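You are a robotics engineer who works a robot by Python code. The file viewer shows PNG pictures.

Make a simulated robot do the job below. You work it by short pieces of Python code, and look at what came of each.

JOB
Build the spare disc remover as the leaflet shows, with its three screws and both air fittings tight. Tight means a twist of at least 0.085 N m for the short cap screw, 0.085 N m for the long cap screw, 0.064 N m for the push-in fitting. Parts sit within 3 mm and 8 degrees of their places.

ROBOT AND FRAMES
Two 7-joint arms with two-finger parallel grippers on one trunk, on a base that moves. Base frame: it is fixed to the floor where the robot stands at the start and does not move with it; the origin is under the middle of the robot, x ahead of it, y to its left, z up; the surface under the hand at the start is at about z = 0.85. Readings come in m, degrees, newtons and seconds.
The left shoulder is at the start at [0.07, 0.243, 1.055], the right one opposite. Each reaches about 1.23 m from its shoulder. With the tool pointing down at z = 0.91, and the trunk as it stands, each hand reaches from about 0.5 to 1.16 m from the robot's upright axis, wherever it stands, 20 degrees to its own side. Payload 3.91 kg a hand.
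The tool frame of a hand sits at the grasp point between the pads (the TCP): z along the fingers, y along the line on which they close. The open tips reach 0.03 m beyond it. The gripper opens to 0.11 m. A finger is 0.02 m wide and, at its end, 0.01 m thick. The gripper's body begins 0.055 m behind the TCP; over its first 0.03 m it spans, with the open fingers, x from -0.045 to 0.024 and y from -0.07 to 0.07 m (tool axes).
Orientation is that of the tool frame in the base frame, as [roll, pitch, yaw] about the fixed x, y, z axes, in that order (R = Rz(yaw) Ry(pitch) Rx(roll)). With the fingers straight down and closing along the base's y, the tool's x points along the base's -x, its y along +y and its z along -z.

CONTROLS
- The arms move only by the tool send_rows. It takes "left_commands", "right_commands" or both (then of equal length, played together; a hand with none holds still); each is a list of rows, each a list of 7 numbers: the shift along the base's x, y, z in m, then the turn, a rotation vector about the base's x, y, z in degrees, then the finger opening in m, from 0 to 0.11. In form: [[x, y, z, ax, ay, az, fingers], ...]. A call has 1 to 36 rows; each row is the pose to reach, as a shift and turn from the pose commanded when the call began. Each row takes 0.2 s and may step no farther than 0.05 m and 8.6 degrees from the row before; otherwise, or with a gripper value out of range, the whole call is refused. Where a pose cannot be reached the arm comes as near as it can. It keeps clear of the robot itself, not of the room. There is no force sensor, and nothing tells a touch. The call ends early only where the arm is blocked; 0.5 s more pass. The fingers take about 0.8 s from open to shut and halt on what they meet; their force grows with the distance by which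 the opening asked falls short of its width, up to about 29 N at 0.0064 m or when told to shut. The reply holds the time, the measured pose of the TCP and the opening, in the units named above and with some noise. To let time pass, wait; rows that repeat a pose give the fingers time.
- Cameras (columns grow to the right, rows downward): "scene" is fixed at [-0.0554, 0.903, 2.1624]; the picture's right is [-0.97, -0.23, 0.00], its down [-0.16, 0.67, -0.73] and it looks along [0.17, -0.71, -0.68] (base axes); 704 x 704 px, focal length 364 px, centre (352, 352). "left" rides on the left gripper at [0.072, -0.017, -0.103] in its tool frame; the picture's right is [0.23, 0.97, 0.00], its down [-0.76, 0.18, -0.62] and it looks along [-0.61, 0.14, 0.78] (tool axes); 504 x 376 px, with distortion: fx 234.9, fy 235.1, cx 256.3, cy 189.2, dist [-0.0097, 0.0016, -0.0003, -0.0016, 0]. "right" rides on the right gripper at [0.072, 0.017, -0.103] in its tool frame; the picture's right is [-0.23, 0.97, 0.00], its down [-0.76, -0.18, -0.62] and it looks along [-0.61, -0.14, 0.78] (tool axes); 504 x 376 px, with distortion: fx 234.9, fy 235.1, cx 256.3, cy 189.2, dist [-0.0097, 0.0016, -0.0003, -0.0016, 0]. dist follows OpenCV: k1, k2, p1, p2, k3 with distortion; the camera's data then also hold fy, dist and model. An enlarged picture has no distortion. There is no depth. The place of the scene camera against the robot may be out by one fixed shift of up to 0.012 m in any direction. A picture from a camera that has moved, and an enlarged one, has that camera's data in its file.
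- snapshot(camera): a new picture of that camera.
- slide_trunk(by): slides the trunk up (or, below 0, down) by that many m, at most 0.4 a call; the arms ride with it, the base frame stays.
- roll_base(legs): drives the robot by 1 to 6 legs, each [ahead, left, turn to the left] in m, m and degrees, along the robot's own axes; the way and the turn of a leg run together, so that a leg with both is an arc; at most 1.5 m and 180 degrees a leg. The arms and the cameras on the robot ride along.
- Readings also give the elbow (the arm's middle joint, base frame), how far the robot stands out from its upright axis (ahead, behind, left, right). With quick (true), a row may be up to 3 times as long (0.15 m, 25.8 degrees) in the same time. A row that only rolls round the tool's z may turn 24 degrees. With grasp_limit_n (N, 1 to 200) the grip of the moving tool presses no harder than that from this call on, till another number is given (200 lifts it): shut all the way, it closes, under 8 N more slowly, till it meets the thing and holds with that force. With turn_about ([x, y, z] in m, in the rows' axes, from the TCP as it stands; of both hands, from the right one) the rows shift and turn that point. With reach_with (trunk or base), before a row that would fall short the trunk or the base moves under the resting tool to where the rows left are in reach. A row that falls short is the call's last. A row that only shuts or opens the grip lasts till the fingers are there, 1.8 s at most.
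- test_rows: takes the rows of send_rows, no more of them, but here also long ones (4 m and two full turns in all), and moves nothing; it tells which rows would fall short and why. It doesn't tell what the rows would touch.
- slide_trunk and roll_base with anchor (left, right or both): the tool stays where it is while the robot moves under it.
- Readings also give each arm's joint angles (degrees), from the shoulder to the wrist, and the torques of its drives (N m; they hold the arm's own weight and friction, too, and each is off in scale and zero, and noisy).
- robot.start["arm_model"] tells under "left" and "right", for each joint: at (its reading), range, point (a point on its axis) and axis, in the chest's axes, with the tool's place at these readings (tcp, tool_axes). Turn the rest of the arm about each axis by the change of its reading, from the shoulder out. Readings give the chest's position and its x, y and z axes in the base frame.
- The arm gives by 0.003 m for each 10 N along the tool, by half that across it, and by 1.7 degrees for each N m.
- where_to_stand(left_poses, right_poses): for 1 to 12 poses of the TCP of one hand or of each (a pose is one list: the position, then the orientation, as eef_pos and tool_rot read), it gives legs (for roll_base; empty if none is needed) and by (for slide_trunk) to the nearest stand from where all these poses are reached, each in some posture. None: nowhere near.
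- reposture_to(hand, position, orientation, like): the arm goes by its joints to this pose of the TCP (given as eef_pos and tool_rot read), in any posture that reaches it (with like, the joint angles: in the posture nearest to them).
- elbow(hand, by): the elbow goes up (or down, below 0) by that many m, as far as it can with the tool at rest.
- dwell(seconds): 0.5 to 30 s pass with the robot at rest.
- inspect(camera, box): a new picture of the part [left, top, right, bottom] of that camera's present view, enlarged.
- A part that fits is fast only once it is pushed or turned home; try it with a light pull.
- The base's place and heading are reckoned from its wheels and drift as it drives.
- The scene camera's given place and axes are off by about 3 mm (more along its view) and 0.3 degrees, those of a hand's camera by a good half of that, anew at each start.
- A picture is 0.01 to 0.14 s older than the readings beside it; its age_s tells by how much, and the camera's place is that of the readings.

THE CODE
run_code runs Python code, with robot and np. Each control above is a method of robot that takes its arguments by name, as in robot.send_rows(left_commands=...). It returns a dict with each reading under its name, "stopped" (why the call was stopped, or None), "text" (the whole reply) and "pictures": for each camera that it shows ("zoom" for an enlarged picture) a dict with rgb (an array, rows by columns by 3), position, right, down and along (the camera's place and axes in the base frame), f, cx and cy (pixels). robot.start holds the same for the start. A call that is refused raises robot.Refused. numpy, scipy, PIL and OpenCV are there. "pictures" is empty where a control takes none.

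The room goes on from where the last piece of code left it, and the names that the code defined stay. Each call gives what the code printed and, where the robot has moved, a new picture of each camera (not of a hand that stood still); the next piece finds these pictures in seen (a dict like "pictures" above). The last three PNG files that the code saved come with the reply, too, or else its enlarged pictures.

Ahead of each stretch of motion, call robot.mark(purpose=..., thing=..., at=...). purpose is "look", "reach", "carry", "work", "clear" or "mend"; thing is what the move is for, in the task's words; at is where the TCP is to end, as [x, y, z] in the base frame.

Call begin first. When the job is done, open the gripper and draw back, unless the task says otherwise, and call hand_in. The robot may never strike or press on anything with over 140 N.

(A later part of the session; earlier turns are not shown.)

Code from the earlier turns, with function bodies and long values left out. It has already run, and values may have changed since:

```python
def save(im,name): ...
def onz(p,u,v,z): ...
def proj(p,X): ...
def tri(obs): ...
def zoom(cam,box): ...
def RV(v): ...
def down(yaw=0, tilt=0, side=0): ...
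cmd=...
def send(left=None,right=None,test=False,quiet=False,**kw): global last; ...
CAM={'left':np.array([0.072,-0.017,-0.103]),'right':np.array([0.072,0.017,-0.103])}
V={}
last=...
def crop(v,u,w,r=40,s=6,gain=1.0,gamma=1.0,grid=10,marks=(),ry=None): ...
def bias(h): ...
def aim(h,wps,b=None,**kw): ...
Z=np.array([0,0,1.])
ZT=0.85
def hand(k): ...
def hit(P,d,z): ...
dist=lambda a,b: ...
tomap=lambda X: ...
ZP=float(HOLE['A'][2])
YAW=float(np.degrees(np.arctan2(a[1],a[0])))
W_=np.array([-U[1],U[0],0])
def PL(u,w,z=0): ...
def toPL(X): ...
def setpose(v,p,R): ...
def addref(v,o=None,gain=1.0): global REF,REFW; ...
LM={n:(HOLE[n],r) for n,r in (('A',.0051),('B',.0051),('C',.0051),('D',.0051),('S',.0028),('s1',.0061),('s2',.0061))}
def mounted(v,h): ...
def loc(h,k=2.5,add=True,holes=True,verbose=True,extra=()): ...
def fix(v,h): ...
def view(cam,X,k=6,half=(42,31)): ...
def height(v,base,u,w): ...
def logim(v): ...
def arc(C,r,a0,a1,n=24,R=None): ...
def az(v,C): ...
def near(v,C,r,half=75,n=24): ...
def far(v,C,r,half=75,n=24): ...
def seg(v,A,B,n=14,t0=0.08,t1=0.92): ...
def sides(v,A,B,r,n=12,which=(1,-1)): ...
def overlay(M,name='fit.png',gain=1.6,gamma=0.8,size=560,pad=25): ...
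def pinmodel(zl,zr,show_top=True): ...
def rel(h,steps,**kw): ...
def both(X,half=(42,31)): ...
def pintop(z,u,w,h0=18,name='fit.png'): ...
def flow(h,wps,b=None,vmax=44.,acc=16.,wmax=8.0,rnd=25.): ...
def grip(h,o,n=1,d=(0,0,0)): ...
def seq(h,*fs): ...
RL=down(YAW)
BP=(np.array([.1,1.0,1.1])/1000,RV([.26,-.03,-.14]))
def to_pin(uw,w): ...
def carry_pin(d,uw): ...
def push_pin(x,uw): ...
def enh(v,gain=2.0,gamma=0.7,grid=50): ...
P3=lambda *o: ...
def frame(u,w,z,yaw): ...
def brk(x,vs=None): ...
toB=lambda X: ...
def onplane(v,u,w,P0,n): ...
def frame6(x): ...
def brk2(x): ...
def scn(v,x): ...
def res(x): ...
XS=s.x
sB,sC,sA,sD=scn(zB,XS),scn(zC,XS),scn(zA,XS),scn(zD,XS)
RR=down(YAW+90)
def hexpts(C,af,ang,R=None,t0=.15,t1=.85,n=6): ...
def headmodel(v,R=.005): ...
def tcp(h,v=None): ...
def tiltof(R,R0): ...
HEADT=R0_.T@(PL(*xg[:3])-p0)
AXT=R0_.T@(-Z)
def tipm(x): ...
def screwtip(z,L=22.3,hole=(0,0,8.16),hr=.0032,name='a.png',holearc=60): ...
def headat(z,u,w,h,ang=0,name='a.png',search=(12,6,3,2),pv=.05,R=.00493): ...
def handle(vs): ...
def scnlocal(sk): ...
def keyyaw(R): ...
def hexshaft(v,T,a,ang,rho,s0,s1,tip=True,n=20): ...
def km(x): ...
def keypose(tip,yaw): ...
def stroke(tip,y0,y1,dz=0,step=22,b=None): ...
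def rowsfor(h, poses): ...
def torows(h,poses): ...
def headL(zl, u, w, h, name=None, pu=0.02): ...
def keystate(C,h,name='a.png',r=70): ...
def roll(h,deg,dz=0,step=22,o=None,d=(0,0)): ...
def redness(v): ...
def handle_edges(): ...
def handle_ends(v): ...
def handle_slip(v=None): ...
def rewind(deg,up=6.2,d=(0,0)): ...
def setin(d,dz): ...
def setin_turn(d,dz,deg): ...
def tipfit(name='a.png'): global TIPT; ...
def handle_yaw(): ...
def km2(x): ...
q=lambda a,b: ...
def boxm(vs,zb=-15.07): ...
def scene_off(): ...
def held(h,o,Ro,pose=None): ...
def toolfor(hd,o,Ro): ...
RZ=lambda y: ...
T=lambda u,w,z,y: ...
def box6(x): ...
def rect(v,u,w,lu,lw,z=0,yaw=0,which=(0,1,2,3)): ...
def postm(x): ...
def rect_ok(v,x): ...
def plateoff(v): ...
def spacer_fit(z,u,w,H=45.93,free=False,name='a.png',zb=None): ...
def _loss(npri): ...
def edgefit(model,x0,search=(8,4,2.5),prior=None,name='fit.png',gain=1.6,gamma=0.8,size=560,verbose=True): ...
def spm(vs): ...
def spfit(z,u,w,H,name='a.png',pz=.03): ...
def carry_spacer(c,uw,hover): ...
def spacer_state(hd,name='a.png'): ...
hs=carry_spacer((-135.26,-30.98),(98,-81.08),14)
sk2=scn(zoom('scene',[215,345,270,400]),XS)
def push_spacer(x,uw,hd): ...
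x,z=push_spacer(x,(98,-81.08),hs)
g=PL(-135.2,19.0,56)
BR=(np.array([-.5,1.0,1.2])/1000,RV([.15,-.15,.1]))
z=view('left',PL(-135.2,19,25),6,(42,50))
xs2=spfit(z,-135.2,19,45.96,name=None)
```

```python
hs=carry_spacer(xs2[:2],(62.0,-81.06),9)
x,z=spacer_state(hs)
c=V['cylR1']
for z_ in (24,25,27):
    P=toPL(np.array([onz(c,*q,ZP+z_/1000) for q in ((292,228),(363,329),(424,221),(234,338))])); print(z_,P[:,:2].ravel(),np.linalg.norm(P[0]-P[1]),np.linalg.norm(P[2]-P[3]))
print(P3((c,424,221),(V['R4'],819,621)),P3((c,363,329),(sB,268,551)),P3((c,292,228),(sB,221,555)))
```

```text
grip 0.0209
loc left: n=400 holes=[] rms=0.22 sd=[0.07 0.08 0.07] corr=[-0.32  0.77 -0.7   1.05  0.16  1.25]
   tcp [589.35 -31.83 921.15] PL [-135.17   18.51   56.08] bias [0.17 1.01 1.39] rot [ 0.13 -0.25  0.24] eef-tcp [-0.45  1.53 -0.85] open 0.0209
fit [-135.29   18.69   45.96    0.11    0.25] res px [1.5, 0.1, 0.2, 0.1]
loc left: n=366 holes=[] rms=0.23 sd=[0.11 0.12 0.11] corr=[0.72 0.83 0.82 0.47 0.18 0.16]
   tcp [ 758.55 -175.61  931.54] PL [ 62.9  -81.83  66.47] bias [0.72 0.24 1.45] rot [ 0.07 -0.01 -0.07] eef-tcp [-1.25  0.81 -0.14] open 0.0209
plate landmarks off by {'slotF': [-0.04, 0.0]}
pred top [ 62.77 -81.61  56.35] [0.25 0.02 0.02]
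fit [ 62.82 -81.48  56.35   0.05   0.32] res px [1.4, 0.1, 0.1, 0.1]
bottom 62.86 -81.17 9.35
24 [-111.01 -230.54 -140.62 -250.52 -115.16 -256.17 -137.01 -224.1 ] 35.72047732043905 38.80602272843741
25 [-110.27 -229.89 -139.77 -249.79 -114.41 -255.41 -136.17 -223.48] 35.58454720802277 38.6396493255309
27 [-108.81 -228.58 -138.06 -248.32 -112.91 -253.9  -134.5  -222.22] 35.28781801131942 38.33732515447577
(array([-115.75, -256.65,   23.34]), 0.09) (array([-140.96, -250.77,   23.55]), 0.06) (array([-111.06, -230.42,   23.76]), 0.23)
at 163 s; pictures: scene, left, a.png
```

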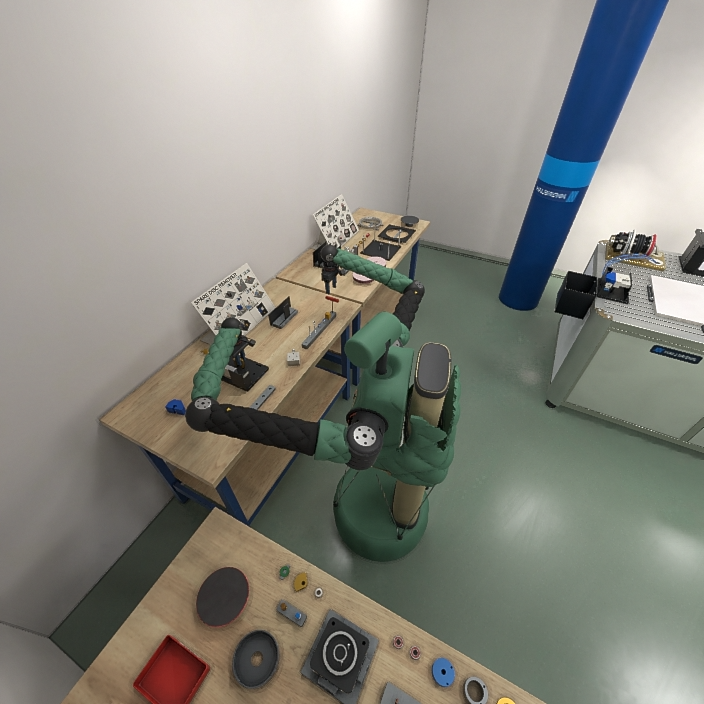

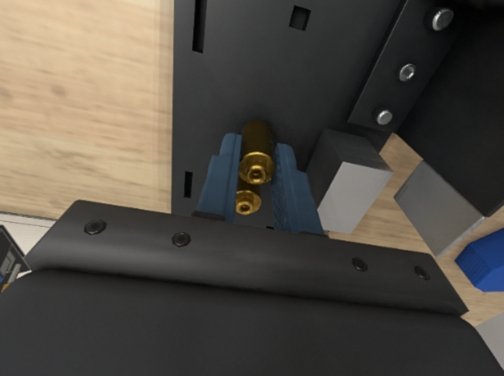

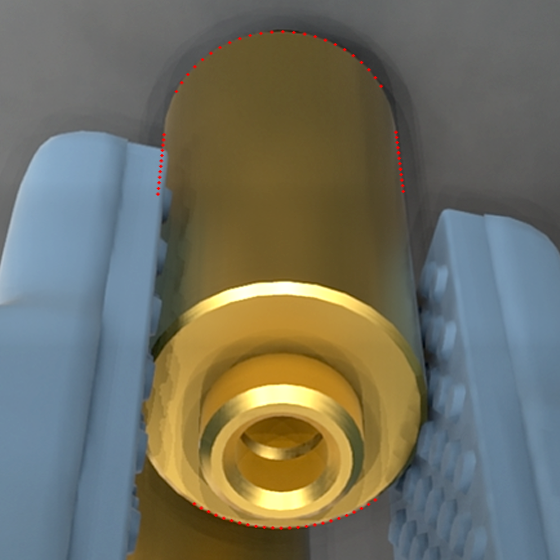

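```python
x[4]=0.2
x,z=push_spacer(x,(62.0,-81.06),hs); LM.pop('s1')
def cylholes(v,F,R,H,dp=19.5,rs=.0032,rp=.0036,off=0):
    return [(v,arc(F(0,s*18,H),rs,0,345,R=R)) for s in (1,-1)]+[(v,arc(F(off+s*dp,0,H),rp,0,345,R=R)) for s in (1,-1)]
def cylm(vs):
    def m(x):
        u,w,yaw,H,a0,a1,b,dp,off,rs,rp=x; F=frame(u,w,-15.07,yaw); R=RZ(yaw); M=[]
        for v in vs:
            M+=cylholes(v,F,R,H,dp,rs/1000,rp/1000,off); c_=[F(a0,-b,H),F(a1,-b,H),F(a1,b,H),F(a0,b,H)]
            M+=[seg(v,c_[i],c_[(i+1)%4],12,.12,.88) for i in range(4)]
        M+=[seg(vs[0],F(a0,b,0),F(a1,b,0),12,.15,.85)]
        return M
    return m
xc=edgefit(cylm([c]),[-126.5,-241,-56,23,-29,29,29,19.5,0,3.3,3.6],search=(10,5,2),name='a.png',gain=1.2)
FC=frame(xc[0],xc[1],-15.07,xc[2]); toC=lambda X:(RZ(xc[2]).T@(X-FC(0,0,0))*1000).round(1)
print('rod',toC(onplane(c,606,52,FC(0,0,0),RZ(xc[2])[:,1])),toC(tri([(c,606,52),(V['R4'],741,535)])[0]))
save(enh(V['blueL1'],1.5,.8),'b.png')
```

```text
loc left: n=326 holes=[] rms=0.34 sd=[0.1  0.12 0.12] corr=[-0.53  0.3  -0.76 -1.12  0.11 -0.03]
   tcp [ 757.61 -174.59  922.11] PL [ 61.74 -81.06  57.05] bias [0.56 0.84 4.37] rot [-0.19 -0.13 -0.06] eef-tcp [-1.21 -0.21 -0.71] open 0.0209
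plate landmarks off by {'slotF': [-0.01, 0.06]}
pred top [ 61.64 -80.88  46.92] [-0.01 -0.09  0.03]
fit [ 61.74 -80.83  46.92   0.08   0.24] res px [1.5, 0.0, 0.2, 0.1]
bottom 61.83 -80.59 -0.08
fit [-128.79 -242.31  -55.06   22.38  -28.69   31.11   30.12   18.94   -0.12    1.97    3.12] res px [0.7, 1.6, 0.9, 0.6, 0.4, 0.7, 0.3, 0.7, 0.3]
rod [61.3 -0.  23.7] [60.9  0.1 24. ]
at 164 s; pictures: scene, left, a.png, b.png
```

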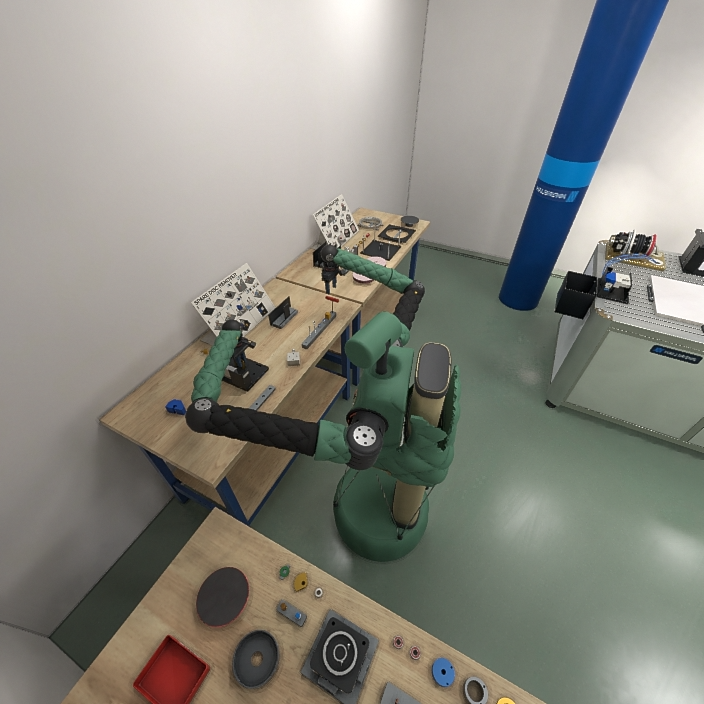

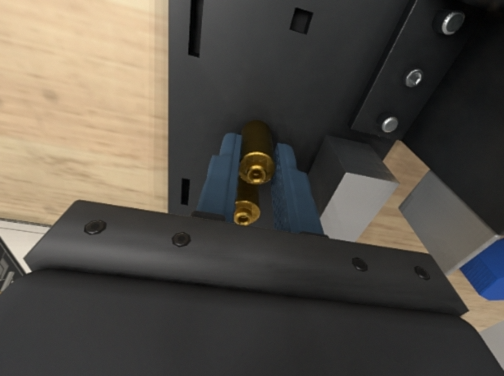

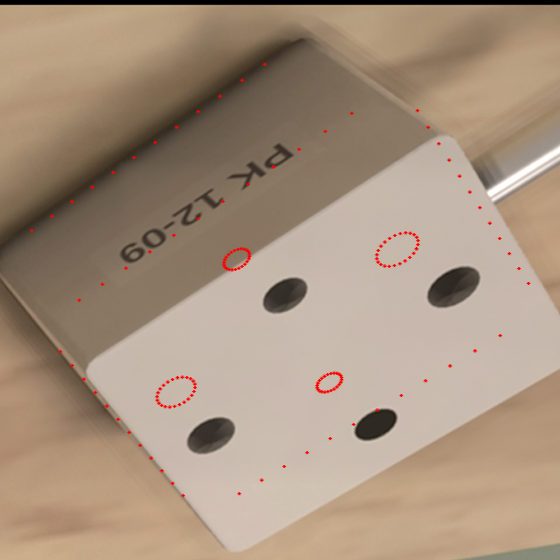

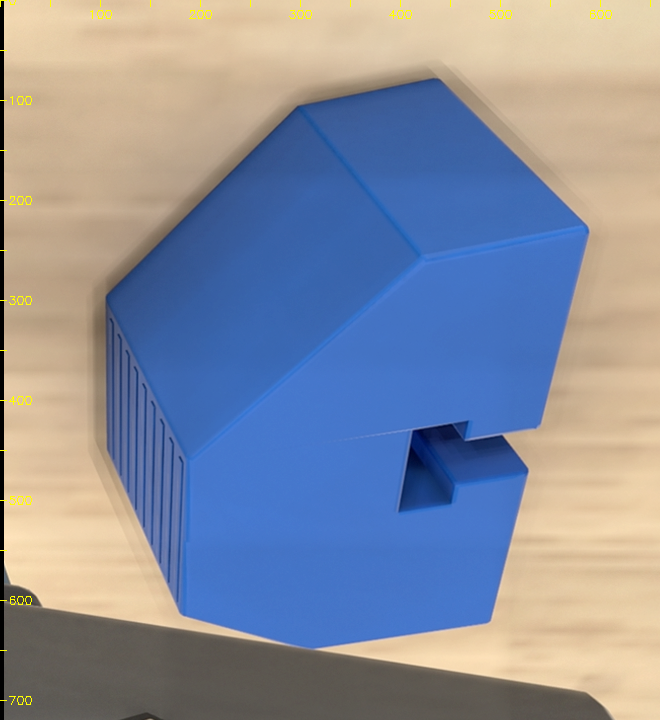

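```python
xc=edgefit(cylm([c]),[-126.5,-241,-55.8,38.3,-29,29,29,19.5,0,3.3,3.6],search=(10,5,2),name='a.png',gain=1.2)
FC=frame(xc[0],xc[1],-15.07,xc[2])
print('rod',toC(onplane(c,606,52,FC(0,0,0),RZ(xc[2])[:,1])),toC(tri([(c,606,52),(V['R4'],741,535)])[0]))
bv=V['blueL1']; bot=[(438,78),(299,105),(106,296),(107,450)]; top=[(589,229),(424,260),(189,459),(182,614)]
for a_,b_ in zip(bot,top):
    B=onz(bv,*a_,ZT); print(toPL(B),toPL(height(bv,B,*b_)))
HB=float(np.mean([toPL(height(bv,onz(bv,*a_,ZT),*b_))[2] for a_,b_ in zip(bot,top)])); print(HB)
pts=[(589,229),(424,260),(189,459),(182,614),(310,649),(490,623),(527,470),(457,483),(454,503),(399,512),(412,430),(467,421),(465,440),(541,427)]
P=toPL(np.array([onz(bv,*q,ZP+HB/1000) for q in pts])); d=P[5]-P[0]; ang=np.degrees(np.arctan2(d[1],d[0])); o=(P[5]+P[0])/2; print(o,ang)
print(((P-o)@RV([0,0,ang])).round(1)[:,:2].tolist())
```

```text
fit [-127.59 -242.03  -56.     36.82  -28.96   29.01   29.02   19.6    -0.5     3.14    3.64] res px [0.0, 0.2, 0.2, 0.0, 0.3, 0.0, 0.3, 0.0, 0.0]
rod [60.8 -0.  23.8] [60.5 -0.  24. ]
[118.17 257.38 -15.07] [118.14 257.4   23.25]
[122.87 238.49 -15.07] [122.98 238.39  23.49]
[159.3  218.97 -15.07] [159.24 219.06  23.04]
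[194.7  228.2  -15.07] [194.54 228.48  22.43]
23.052500000000002
[156.925 267.78   23.05 ] 14.785517446542409
[[-40.0, 0.0], [-39.9, -19.5], [-10.2, -47.7], [25.5, -47.8], [39.8, -27.4], [40.0, 0.0], [4.2, -0.2], [4.6, -9.6], [9.0, -9.5], [9.0, -17.1], [-8.4, -17.3], [-8.3, -10.0], [-4.4, -9.8], [-4.5, 0.2]]
at 164 s; pictures: a.png
```

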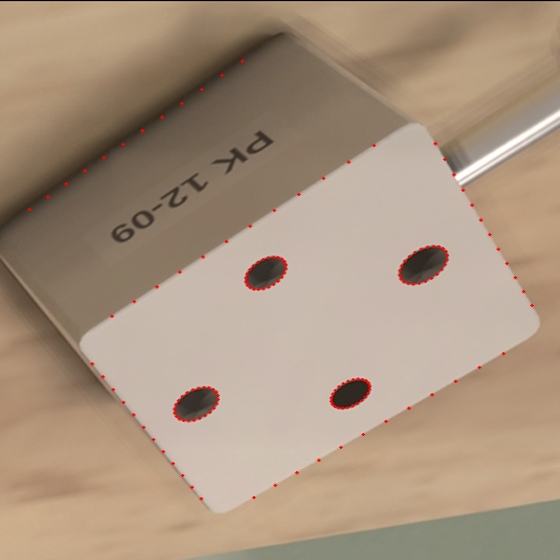

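```python
print(last['left_joint angles'],[l for l in last['text'].split('\n') if 'allow' in l])
PB=(o[0],o[1],ang)
FB=frame(o[0],o[1],-15.07,ang); gb=FB(0,-10,45)
bl=bias('left')
def obs_pose(h,cam,yaw,tilt): R=down(YAW+yaw,tilt); return PL(*cam)-R@CAM[h],R
for name,wps in {
 'pick -75':[(PL(62,-81,130),RL,.04),(gb+Z*.1,down(YAW-75.2),.1),(gb,None,.1)],
 'obs -100':[(PL(62,-81,130),RL,.04),(*obs_pose('left',(120,215,230),-105,30),.1)],
 'obs -60':[(PL(62,-81,130),RL,.04),(*obs_pose('left',(-90,170,230),-68,30),.1)],
 'pick 285':[(PL(62,-81,130),RL,.04),(gb+Z*.1,down(YAW+140),.1),(gb+Z*.1,down(YAW+284.8),.1),(gb,None,.1)],
 'place 270':[(PL(62,-81,130),RL,.04),(PL(80,-23,150),down(YAW+140),.1),(PL(80,-23,150),down(YAW+270),.1),(PL(80,-23,95),None,.1)]}.items():
    print(name,end=': '); send(left=flow('left',wps,bl),test=True)
Rc=down(YAW+xc[2]); gc=FC(0,0,45)
print('cyl',end=': '); send(right=flow('right',[(PL(-125,-420,170),down(YAW-40),.07),(gc+Z*.06,Rc,.076),(gc,Rc,.076),(gc+Z*.09,Rc,.076),(PL(80,-81,120),down(YAW+90),.076)]),test=True);
```

```text
[100.3, 10.8, -96.8, 88.8, -80.4, 85.3, -116.1] ["left joints allow a turn about the tool's z of: [50.0, -320.0]"]
pick -75: left hand would fall short: row 9, 10, 11, 12, 13, 14, 15, 16 (row 9: joint 7 at its end (1 is at the shoulder); short by 0.034 m and 7.0 degrees; another posture of the arm reaches the last pose; with reach_with the robot looks for a place from which the rows are in reach)
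obs -100: left hand would fall short: row 11, 12, 13, 14, 15, 16, 17, 18 (row 11: joint 7 at its end (1 is at the shoulder); short by 0.013 m and 8.0 degrees; another posture of the arm reaches the last pose; with reach_with the robot looks for a place from which the rows are in reach)
obs -60: left hand would fall short: row 12, 13 (row 12: joint 7 at its end (1 is at the shoulder); short by 0.02 m and 9.0 degrees; another posture of the arm reaches the last pose; with reach_with the robot looks for a place from which the rows are in reach)
pick 285: every row is in reach
place 270: every row is in reach
cyl: right hand would fall short: row 26, 27, 28, 29, 30, 31, 32, 33 (row 26: the arm would meet the other arm; short by 0.013 m and 7.0 degrees; the last pose is in reach with the trunk moved by -0.25 m; with reach_with the robot looks for a place from which the rows are in reach)
at 164 s; pictures: scene
```

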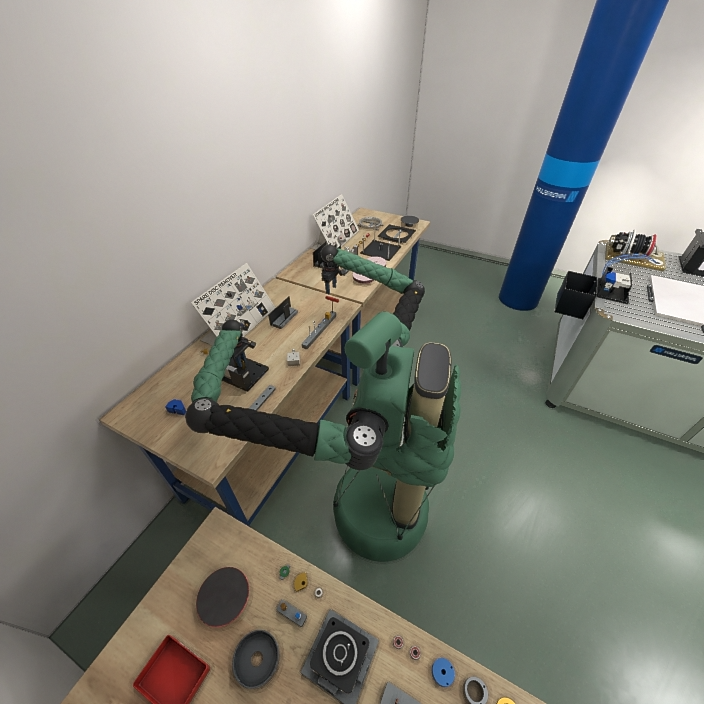

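```python
robot.mark(purpose='clear',thing='brass spacer',at=PL(62,-81,110).tolist())
send(left=grip('left',.036,1,(0,0,2.5)),quiet=True)
B0=(np.array([.5,1.0,1.2])/1000,RV([.05,0,0]))
po,Ro=obs_pose('left',(135,215,235),247,30); print(toPL(po))
pa=flow('left',[(PL(62,-81,105),RL,.036,30),(PL(80,-50,160),down(YAW+25),.05),(PL(110,60,180),down(YAW+140,10),.1),(po,Ro,.11)],B0)
gc=FC(0,0,45); br=bias('right')
pb=flow('right',[(PL(-125,-420,180),down(YAW-35),.07),(gc+Z*.06,Rc,.076),(gc,Rc,.076,20)],br)
pb=[(cmd['right'][0],cmd['right'][1],cmd['right'][2])]*max(0,len(pa)-len(pb)-6)+pb
print(len(pa),len(pb)); r=send(left=pa,right=pb,test=True); assert 'every row' in r['text']
robot.mark(purpose='reach',thing='cylinder',at=gc.tolist())
send(left=pa,right=pb,quiet=True)
vl=loc('left'); plateoff(vl); vr=loc('right'); c2=view('right',FC(0,0,37),5,(80,70))
def cylm2(vs):
    def m(x):
        u,w,yaw,H=x; F=frame(u,w,-15.07,yaw); R=RZ(yaw); M=[]
        for v in vs: M+=cylholes(v,F,R,H,19.6,.00314,.00364,-.5)
        return M
    return m
xc2=edgefit(cylm2([c,c2]),xc[:4],search=(10,5,2),name='a.png',gain=1.2)
```

```text
[106.16 103.55 181.8 ]
34 28
every row is in reach
loc left: n=400 holes=[] rms=0.35 sd=[0.08 0.08 0.05] corr=[ 1.66 -1.06  0.39 -0.88 -1.19  1.22]
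   tcp [ 844.26   -5.28 1046.82] PL [106.51 103.78 181.76] bias [0.89 1.14 1.16] rot [-0.03  0.16  0.23] eef-tcp [-1.96  0.68 -1.12] open 0.1092
plate landmarks off by {'slotF': [-0.03, 0.15], 'slotE': [0.05, 0.23], 'slotN': [0.01, 0.25]}
loc right: n=215 holes=[] rms=0.44 sd=[0.08 0.1  0.06] corr=[ 1.34  0.81  0.07 -0.12  2.59 -0.71]
   tcp [ 535.85 -285.32  895.23] PL [-128.06 -240.47   30.16] bias [-0.89  1.98  3.6 ] rot [0.1 0.3 0. ] eef-tcp [-0.35  0.32 -0.63] open 0.075
fit [-126.54 -240.96  -56.1    38.17] res px [0.3, 0.4, 0.2, 0.6, 0.6, 0.5, 0.9, 0.6]
at 172 s; pictures: scene, right, left, a.png
```

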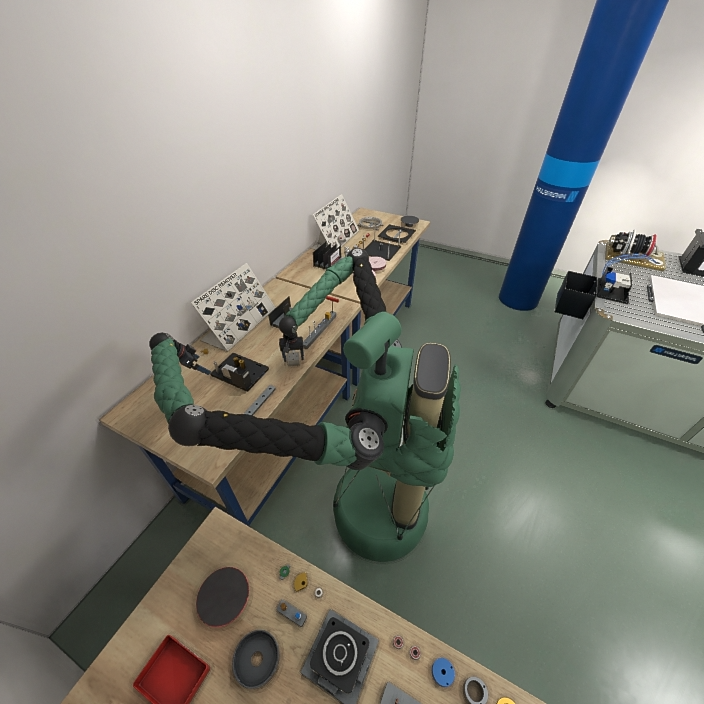

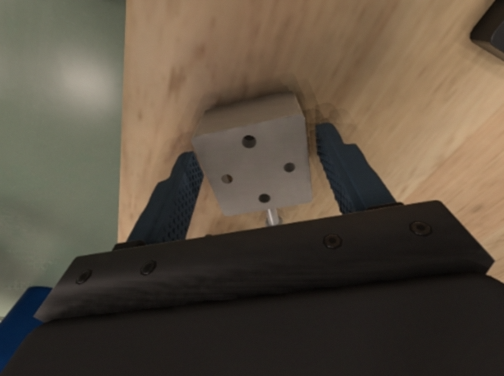

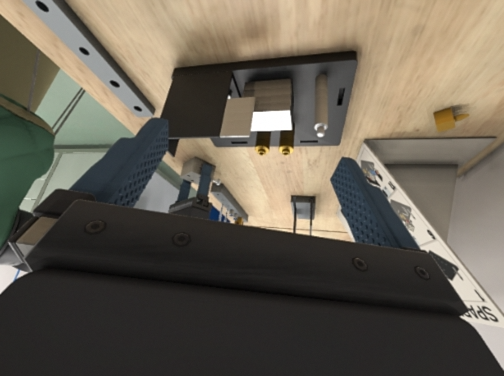

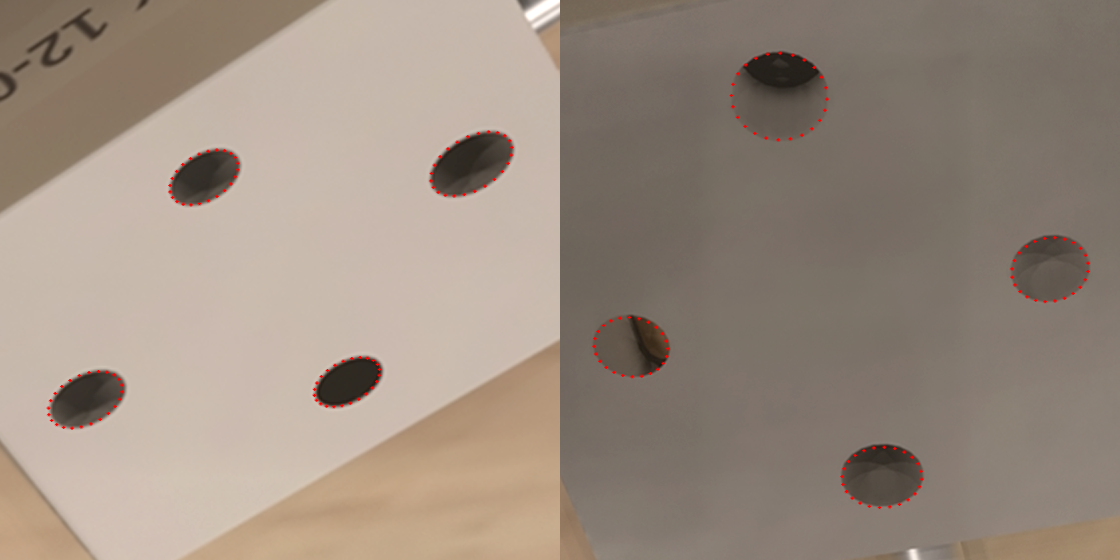

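```python
V['noz1']=view('left',[.997,-.245,.86]); V['post2']=view('left',PL(144,1,50),6,(42,50))
for u in (62,98):
    zl=view('left',PL(u,-81,50)); edgefit(lambda x:[far(zl,PL(x[0],x[1],46.5),.01097,80)]+sides(zl,PL(x[0],x[1],30),PL(x[0],x[1],45),.01097),[u,-81],search=(6,3,2),name=None)
FC=frame(xc2[0],xc2[1],-15.07,xc2[2]); Rc=down(YAW+xc2[2]); gc=FC(0,0,45.2); br=bias('right')
send(right=seq('right',lambda:aim('right',[(gc,Rc,0.064,1)],br),lambda:grip('right',0,1)),quiet=True); print('grip',last['right_opening'])
vr=loc('right'); c3=view('right',FC(0,0,37),5,(80,70))
def cylm3(x):
    u,w,yaw,H,dp,off,rs,rp,a0,a1=x; F=frame(u,w,-15.07,yaw); R=RZ(yaw)
    return cylholes(c3,F,R,H,dp,rs/1000,rp/1000,off)+[seg(c3,F(a0,-24,H),F(a0,24,H)),seg(c3,F(a1,-24,H),F(a1,24,H)),seg(c3,F(a0,-24,0),F(a0,24,0))]
xc3=edgefit(cylm3,[*xc2[:3],38,19.6,-.5,3.2,3.64,-29,29],search=(8,4,2),prior=[3,3,3,.05,1,1,.5,.5,1,1],name='a.png',gain=1.4)
HC=held('right',PL(xc3[0],xc3[1],-15.07),RZ(xc3[2]))
```

```text
fit [ 61.91 -81.4 ] res px [0.5, 0.3, 0.2]
fit [ 98.28 -81.9 ] res px [0.4, 0.4, 0.3]
grip 0.0579
loc right: n=253 holes=[] rms=0.34 sd=[0.07 0.12 0.06] corr=[ 1.36  0.2  -0.04 -1.25  0.45  0.02]
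   tcp [ 537.43 -285.9   895.76] PL [-126.39 -240.66   30.69] bias [-0.68  2.23  4.15] rot [-0.02  0.2   0.21] eef-tcp [-0.73 -0.2  -0.76] open 0.0579
fit [-125.83 -241.41  -56.02   38.     19.5    -0.48    3.24    3.72  -28.9    28.67] res px [0.1, 0.1, 0.1, 0.1, 0.0, 0.0, 0.7]
at 173 s; pictures: scene, right, a.png
```

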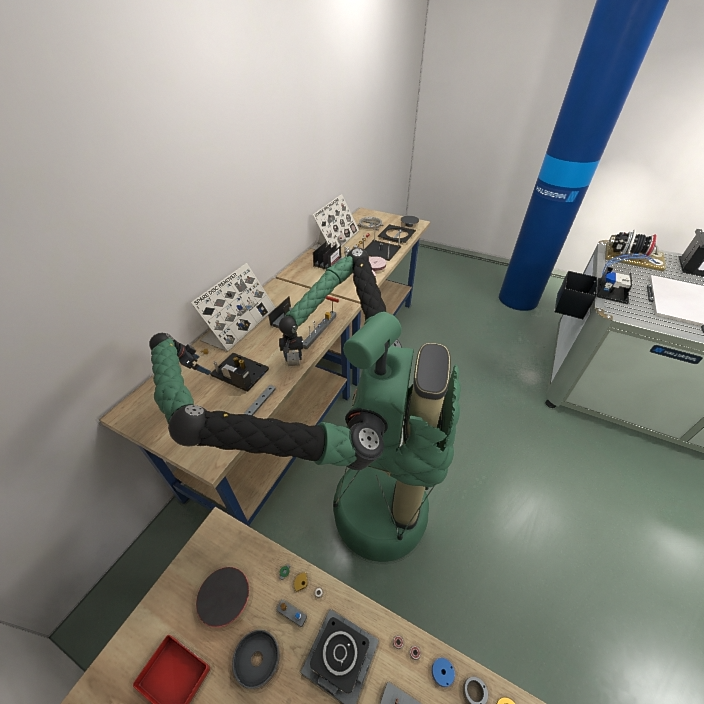

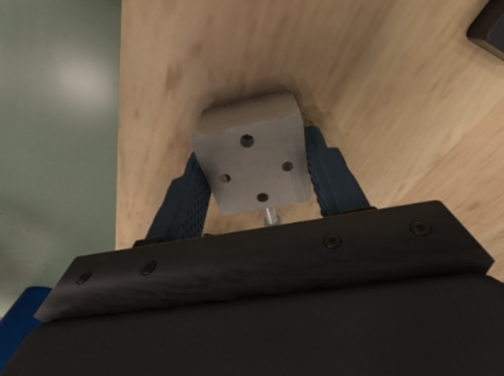

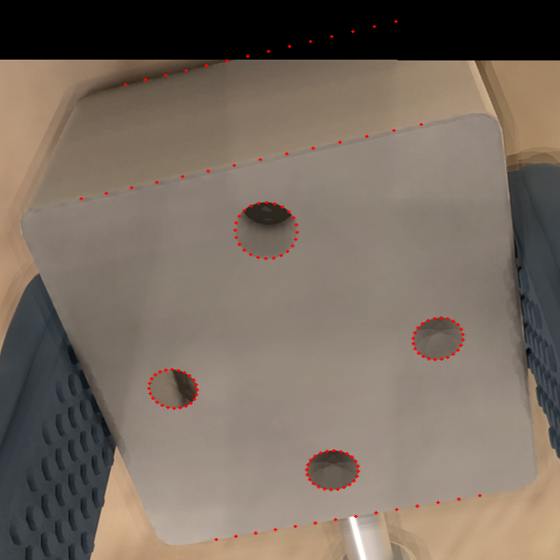

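```python
T=lambda u,w,z,y:toolfor(HC,PL(u,w,z),RZ(y)); br=bias('right')
BRp=(np.array([-.7,1.8,3.6])/1000,RV([.3,0,.1]))
pb=flow('right',[(*T(xc3[0],xc3[1],25,-56),0,18),(*T(-30,-200,75,20),0),(*T(80,-90,76,88),0),(*T(80,-81.2,66,90),0),(*T(80,-81.2,55.3,90),0,10)],BRp,rnd=20)
r=send(right=pb,test=True); assert 'every row' in r['text']
robot.mark(purpose='carry',thing='cylinder',at=T(80,-81.2,47,90)[0].tolist())
send(right=pb,quiet=True)
def cylstate(name='a.png'):
    vl=loc('left'); plateoff(vl); vr=loc('right'); plateoff(vr); p,R=tcp('right'); o=p+R@HC[0]; print('pred',toPL(o),tiltof(R@HC[1],RZ(90)))
    zr=view('right',o+Z*.038,5,(70,60)); zl=view('left',o+Z*.02,6,(42,42))
    def m(x):
        F,R=frame6(x)
        return cylholes(zr,F,R,38,19.5,.00324,.00372,-.5)+[seg(zl,F(28.8,-24,38),F(28.8,24,38)),seg(zl,F(28.8,-24,0),F(28.8,24,0))]+cylholes(zl,F,R,38,19.5,.00324,.00372,-.5)
    return edgefit(m,[*toPL(o),90,0,0],search=(6,3,2),prior=[2,2,1,2,.5,.5],name=name,gain=1.3)
x=cylstate()
```

```text
every row is in reach
loc left: n=400 holes=[] rms=0.35 sd=[0.06 0.07 0.05] corr=[ 1.69 -0.86  0.21 -1.09 -1.3   1.07]
   tcp [ 844.18   -5.41 1046.92] PL [106.47 103.64 181.85] bias [0.82 1.01 1.25] rot [-0.04  0.13  0.15] eef-tcp [-1.98  0.41 -1.02] open 0.1092
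plate landmarks off by {'slotF': [0.07, 0.1], 'slotE': [0.02, 0.21], 'slotN': [-0.0, 0.27]}
loc right: n=400 holes=[] rms=0.31 sd=[0.05 0.09 0.04] corr=[-0.08 -1.75  1.11  0.32 -1.9  -0.9 ]
   tcp [ 775.46 -180.03  965.11] PL [ 80.37 -82.2  100.04] bias [-0.4   1.67  2.59] rot [ 0.18 -0.08 -0.05] eef-tcp [-0.56  0.33 -1.31] open 0.0579
plate landmarks off by {'sq': [0.12, -0.03], 'slotF': [-0.08, 0.07], 'slotN': [0.03, 0.12]}
pred [ 80.41 -81.34  54.28] [-0.12 -0.08 -0.15]
fit [ 80.35 -81.5   54.42  89.83  -0.04   0.22] res px [0.0, 0.2, 0.0, 0.0, 0.5, 0.5, 0.5, 0.5, 0.4, 0.5]
at 178 s; pictures: scene, right, a.png
```

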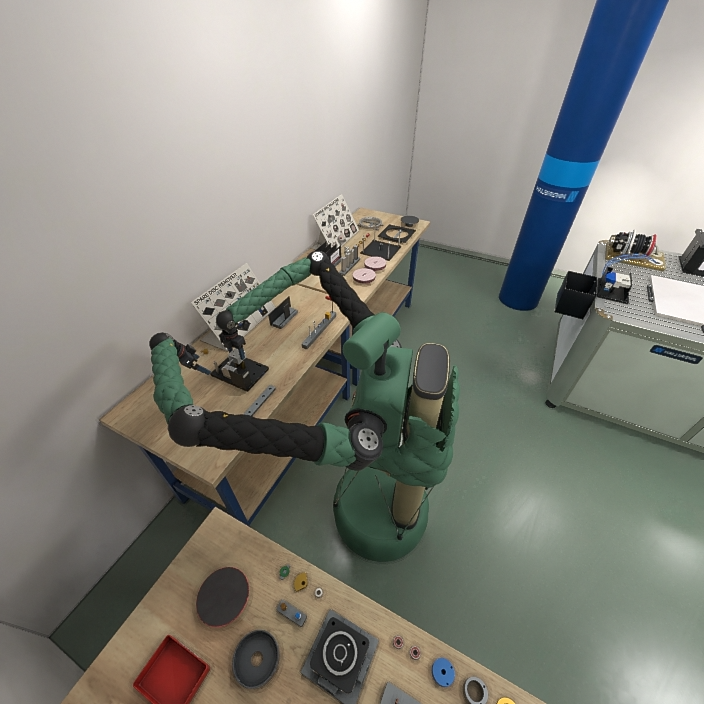

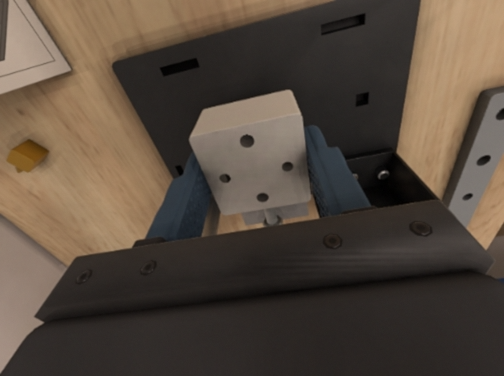

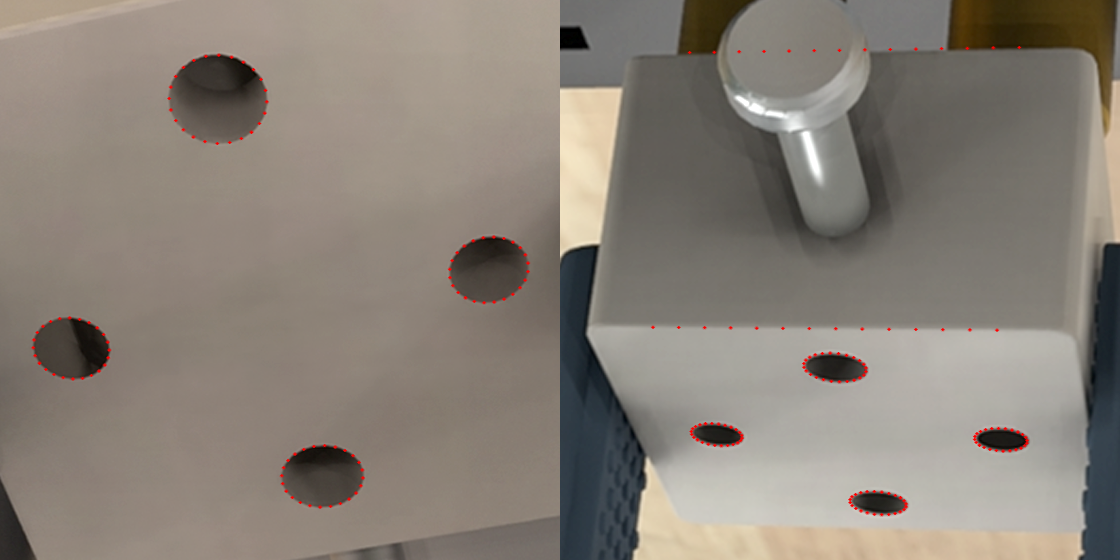

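```python
send(right=rel('right',[(-.3,.3,-1.2,1),(-.3,.3,-3.5,1),(-.3,.3,-7.4,1),(-.3,.3,-10.4,1)]),quiet=True)
x=cylstate()
```

```text
loc left: n=400 holes=[] rms=0.45 sd=[0.06 0.07 0.05] corr=[ 1.75 -0.61  0.76 -1.52 -1.72  1.23]
   tcp [ 844.37   -5.2  1047.21] PL [106.6  103.89 182.15] bias [1.   1.22 1.55] rot [-0.07  0.11  0.16] eef-tcp [-2.07  0.2  -1.51] open 0.1092
plate landmarks off by {'slotF': [-0.03, 0.2], 'slotE': [0.02, 0.2], 'slotN': [-0.03, 0.31]}
loc right: n=400 holes=[] rms=0.26 sd=[0.05 0.09 0.04] corr=[ 0.67 -0.06  1.   -1.25 -0.51  0.47]
   tcp [ 775.1  -179.42  957.99] PL [ 79.88 -81.68  92.93] bias [-0.54  1.92  5.87] rot [ 0.15 -0.11 -0.09] eef-tcp [-1.5   0.32 -1.29] open 0.0579
plate landmarks off by {'sq': [0.14, -0.05], 'slotF': [-0.03, 0.05], 'slotN': [0.06, 0.11]}
pred [ 79.95 -80.83  47.17] [-0.15 -0.11 -0.19]
fit [ 79.91 -80.91  47.21  89.79  -0.08   0.21] res px [0.2, 0.2, 0.0, 0.0, 0.5, 0.6, 0.5, 0.6, 0.4, 0.5]
at 179 s; pictures: scene, right, a.png
```

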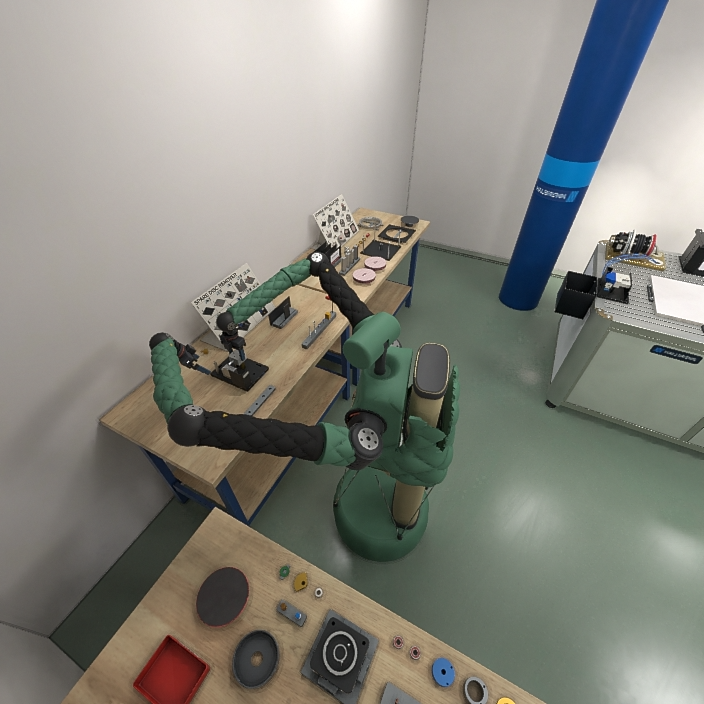

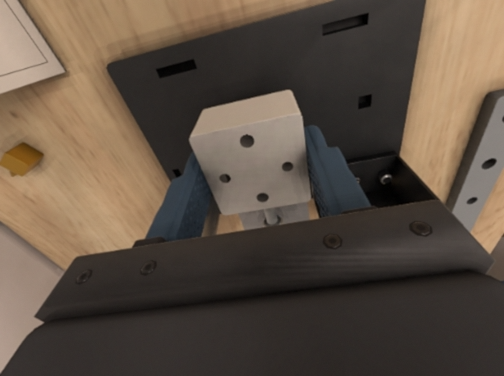

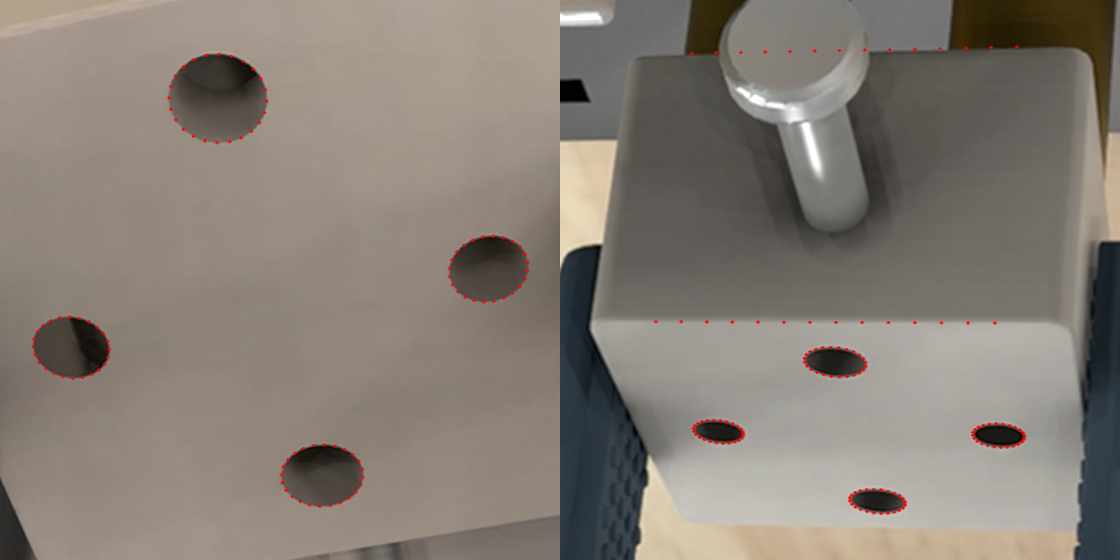

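```python
XCYL=x.copy()
xl=edgefit(lambda x:headmodel(V['R4l'],.00493)(x)+headmodel(V['R5l'],.00493)(x),[-120.5,-412,88,0,5.15],search=(14,7,3,2),prior=[9,9,9,20,.1],name='b.png',size=400)
HL=xl[2]
br=bias('right'); R150=down(YAW+150); g=PL(xl[0],xl[1],HL+24.7)
robot.mark(purpose='clear',thing='cylinder',at=PL(80,-81,135).tolist())
send(right=grip('right',.072,1,(0,0,2.5)),quiet=True)
robot.mark(purpose='reach',thing='long cap screw',at=g.tolist())
BL2=(np.array([-.2,1.6,3.0])/1000,RV([.2,0,0]))
send(right=flow('right',[(PL(80,-81,140),RR,.072,30),(g+Z*.05,R150,.024),(g,R150,.022,18)],BL2),quiet=True)
vr=loc('right'); z=view('right',PL(xl[0],xl[1],HL-3))
xh=edgefit(headmodel(z,.00493),xl,search=(12,6,3,2),prior=[3,3,.05,20,.05],name='a.png',size=400)
```

```text
fit [-120.87 -412.35   89.21    0.28    5.1 ] res px [0.5, 0.6, 0.8, 0.2, 0.4, 0.7, 0.2, 0.6, 0.2, 0.9, 1.7, 0.5, 0.6, 0.3, 0.3, 0.7, 0.4, 1.0]
loc right: n=400 holes=[] rms=0.32 sd=[0.12 0.09 0.13] corr=[ 1.15 -1.64  0.71  1.64 -0.    1.66]
   tcp [ 502.51 -454.57  979.97] PL [-121.01 -412.83  114.9 ] bias [-0.45  1.17  3.99] rot [0.13 0.29 0.14] eef-tcp [-2.21 -0.03 -0.37] open 0.023
fit [-120.64 -412.36   89.2     1.08    5.13] res px [0.6, 0.5, 0.2, 0.2, 0.5, 0.2, 1.1, 0.2, 0.2]
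at 183 s; pictures: scene, right, b.png, a.png
```

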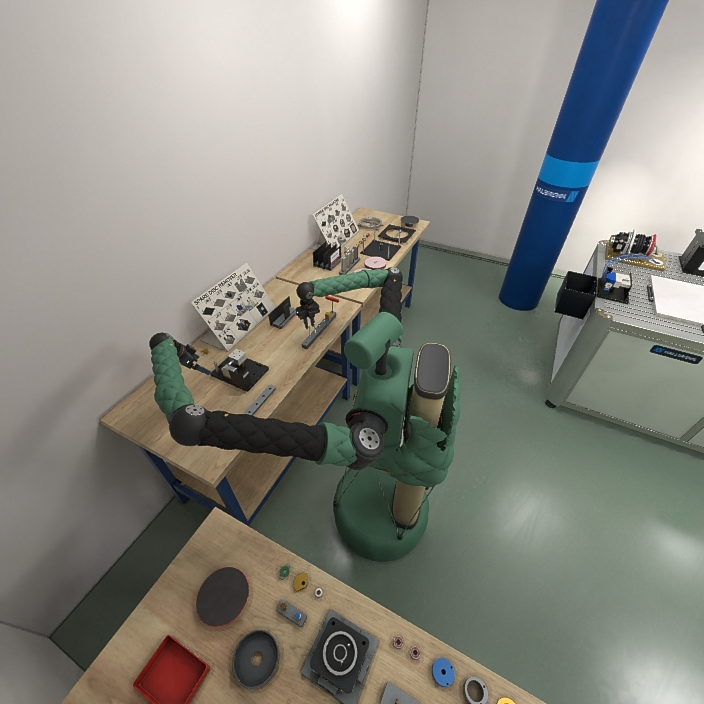

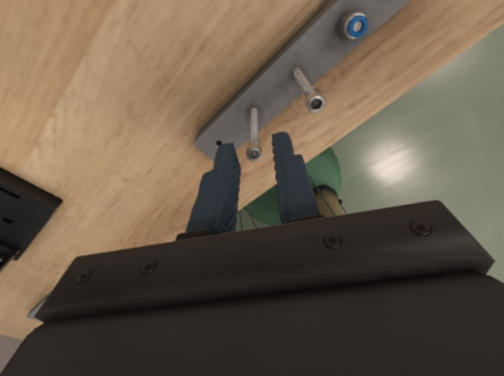

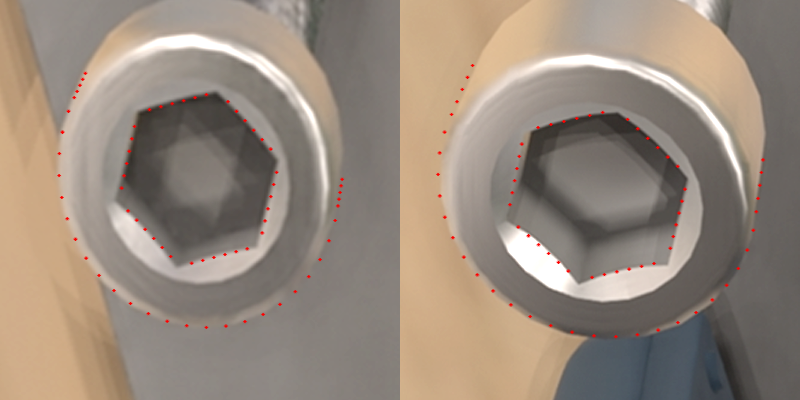

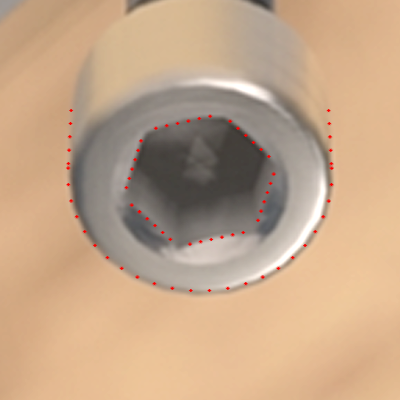

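```python
def hexfit(z,C,ang=0,pz=.03,name=None,search=(6,3,2)):
    return edgefit(lambda x:[(z,P) for P in hexpts(PL(*x[:3])-Z*.0003,.00513,x[3])],[*C,ang],search=search,prior=[3,3,pz,20],name=name)
R240=down(YAW+240)
def carry_long(xh,uw,hover=4.0):
    global HEADT,AXT
    b=bias('right'); g=PL(xh[0],xh[1],89.0+24.7)
    send(right=seq('right',lambda:aim('right',[(g,R150,0.014,1)],b),lambda:grip('right',0,1)),quiet=True); print('grip',last['right_opening'])
    loc('right'); z=view('right',PL(xh[0],xh[1],86)); x=hexfit(z,(xh[0],xh[1],89.0),xh[3]); p,R=tcp('right')
    HEADT=R.T@(PL(*x[:3])-p); AXT=R.T@(-Z); print('head in tool',HEADT*1000)
    t=PL(*uw,85.1+hover+101)-R240@HEADT
    robot.mark(purpose='carry',thing='long cap screw',at=(t-Z*.095).tolist())
    rows=flow('right',[(g+Z*.03,R150,0,14),(g+Z*.07,R150,0),(t+Z*.022-W_*.05,down(YAW+232),0),(t+Z*.018,R240,0),(t,R240,0,10)],b,rnd=14)
    n=len(rows); rows=[(p+(b[0]-BL3)*np.clip((i-3)/(n-7),0,1),R,o) for i,(p,R,o) in enumerate(rows)]
    r=send(right=rows,test=True); assert 'every row' in r['text']
    send(right=rows,quiet=True)
def longstate(uw,L=101,name='a.png'):
    loc('left'); loc('right'); p,R=tcp('right'); C=p+R@HEADT; ax=R@AXT; T0=C+ax*L/1000; print('head',toPL(C),'tip pred',toPL(T0))
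    zl=view('left',T0+Z*.01,6,(42,42)); zr=view('right',T0+Z*.02,6,(42,42))
    def m(x):
        T=PL(*x[:3]); a=(C-T)/np.linalg.norm(C-T); M=[]
        M+=sides(zl,T+a*.002,T+a*.03,.00297,n=20)+[near(zl,T+a*.0002,.0024,45),near(zr,T+a*.0007,.00297,70)]+sides(zr,T+a*.003,T+a*.03,.00297,n=20)
        return M+[near(zr,PL(x[3],x[4],85.1),.00324,60),near(zl,PL(x[3],x[4],85.1),.00324,70)]
    x=edgefit(m,[*toPL(T0),*uw],search=(8,4,2),prior=[3,3,3,1,1],name=name,gain=1.3); return x,zl,zr
BL3=np.array([-1.0,1.9,4.2])/1000
carry_long(xh,(97.95,-81.0))
x,zl,zr=longstate((97.95,-81.0))
```

```text
grip 0.0092
loc right: n=400 holes=[] rms=0.40 sd=[0.12 0.08 0.07] corr=[ 2.08 -2.58  0.34  0.49  0.21  2.02]
   tcp [ 503.27 -454.56  979.32] PL [-120.27 -412.64  114.25] bias [-0.16  0.81  4.54] rot [0.19 0.12 0.28] eef-tcp [-2.17  2.46 -1.02] open 0.0092
fit [-120.7  -412.36   89.      1.04] res px [0.2, 0.2, 0.2, 0.4, 0.3, 0.2]
head in tool [-0.5463  0.0428 25.2498]
every row is in reach
loc left: n=400 holes=[] rms=0.45 sd=[0.06 0.07 0.05] corr=[ 1.07 -0.72  0.99 -1.24 -2.22  1.09]
   tcp [ 843.64   -4.52 1047.63] PL [105.73 104.38 182.56] bias [0.27 1.9  1.96] rot [-0.08  0.07  0.17] eef-tcp [-1.44  0.32 -1.73] open 0.1092
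loc right: n=400 holes=[] rms=0.34 sd=[0.09 0.13 0.08] corr=[ 1.34 -0.56  1.89  2.57  0.53 -0.3 ]
   tcp [ 793.83 -181.47 1080.48] PL [ 98.57 -79.3  215.41] bias [-0.35  2.98  4.26] rot [-0.04  0.34 -0.19] eef-tcp [-0.73  0.07 -0.28] open 0.0092
head [ 98.33 -79.87 190.17] tip pred [ 98.5  -80.44  89.17]
fit [ 98.7  -80.36  87.79  97.88 -81.47] res px [0.8, 1.5, 0.4, 0.3, 0.1, 0.1, 0.0, 0.0]
at 188 s; pictures: scene, right, a.png
```

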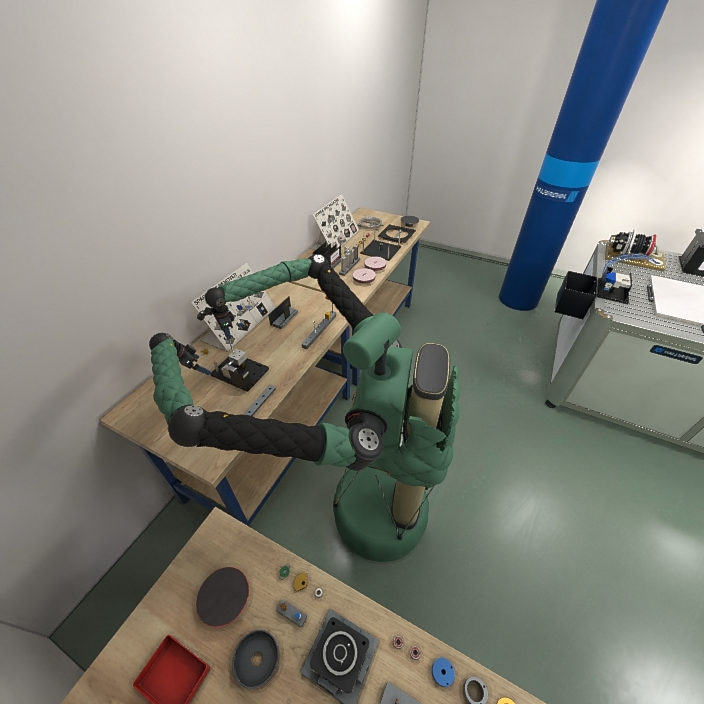

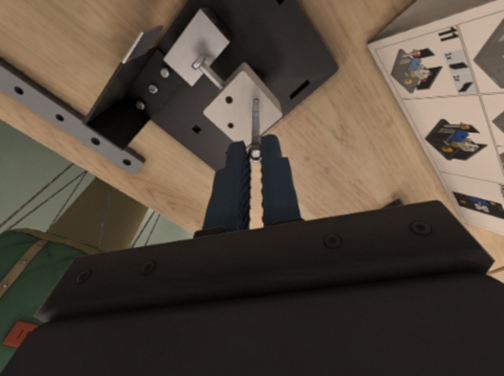

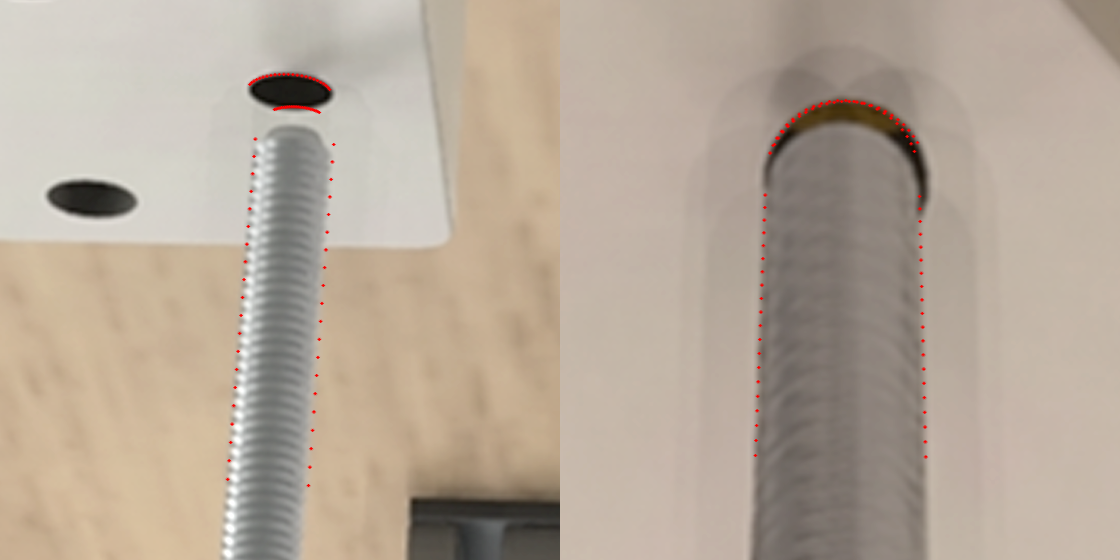

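```python
def longfit(zl,zr,C,x0,name='a.png',search=(3,2,1.5)):
    def m(x):
        T=PL(*x[:3]); a=(C-T)/np.linalg.norm(C-T); M=[]
        M+=sides(zl,T+a*.002,T+a*.03,x[5]/1000,n=20)+[near(zl,T,.0022,40),near(zr,T+a*.0007,.00297,45)]+sides(zr,T+a*.005,T+a*.03,.00297,n=20)
        return M+[near(zr,PL(x[3],x[4],85.1),.00324,60),(zl,arc(PL(x[3],x[4],85.1),.00324,0,345))]
    return edgefit(m,[*x0,2.85],search=search,prior=[3,3,3,1,1,.3],name=name,gain=1.3)
p,R=tcp('right'); C=p+R@HEADT
x=longfit(zl,zr,C,[98.5,-80.5,89.5,97.88,-81.47]); print('length',np.linalg.norm(C-PL(*x[:3]))*1000)
```

```text
fit [ 98.5  -80.52  89.41  97.86 -81.44   2.64] res px [0.1, 0.2, 0.0, 0.0, 0.0, 0.0, 0.0, 0.5]
length 100.75508745830062
at 188 s; pictures: a.png
```

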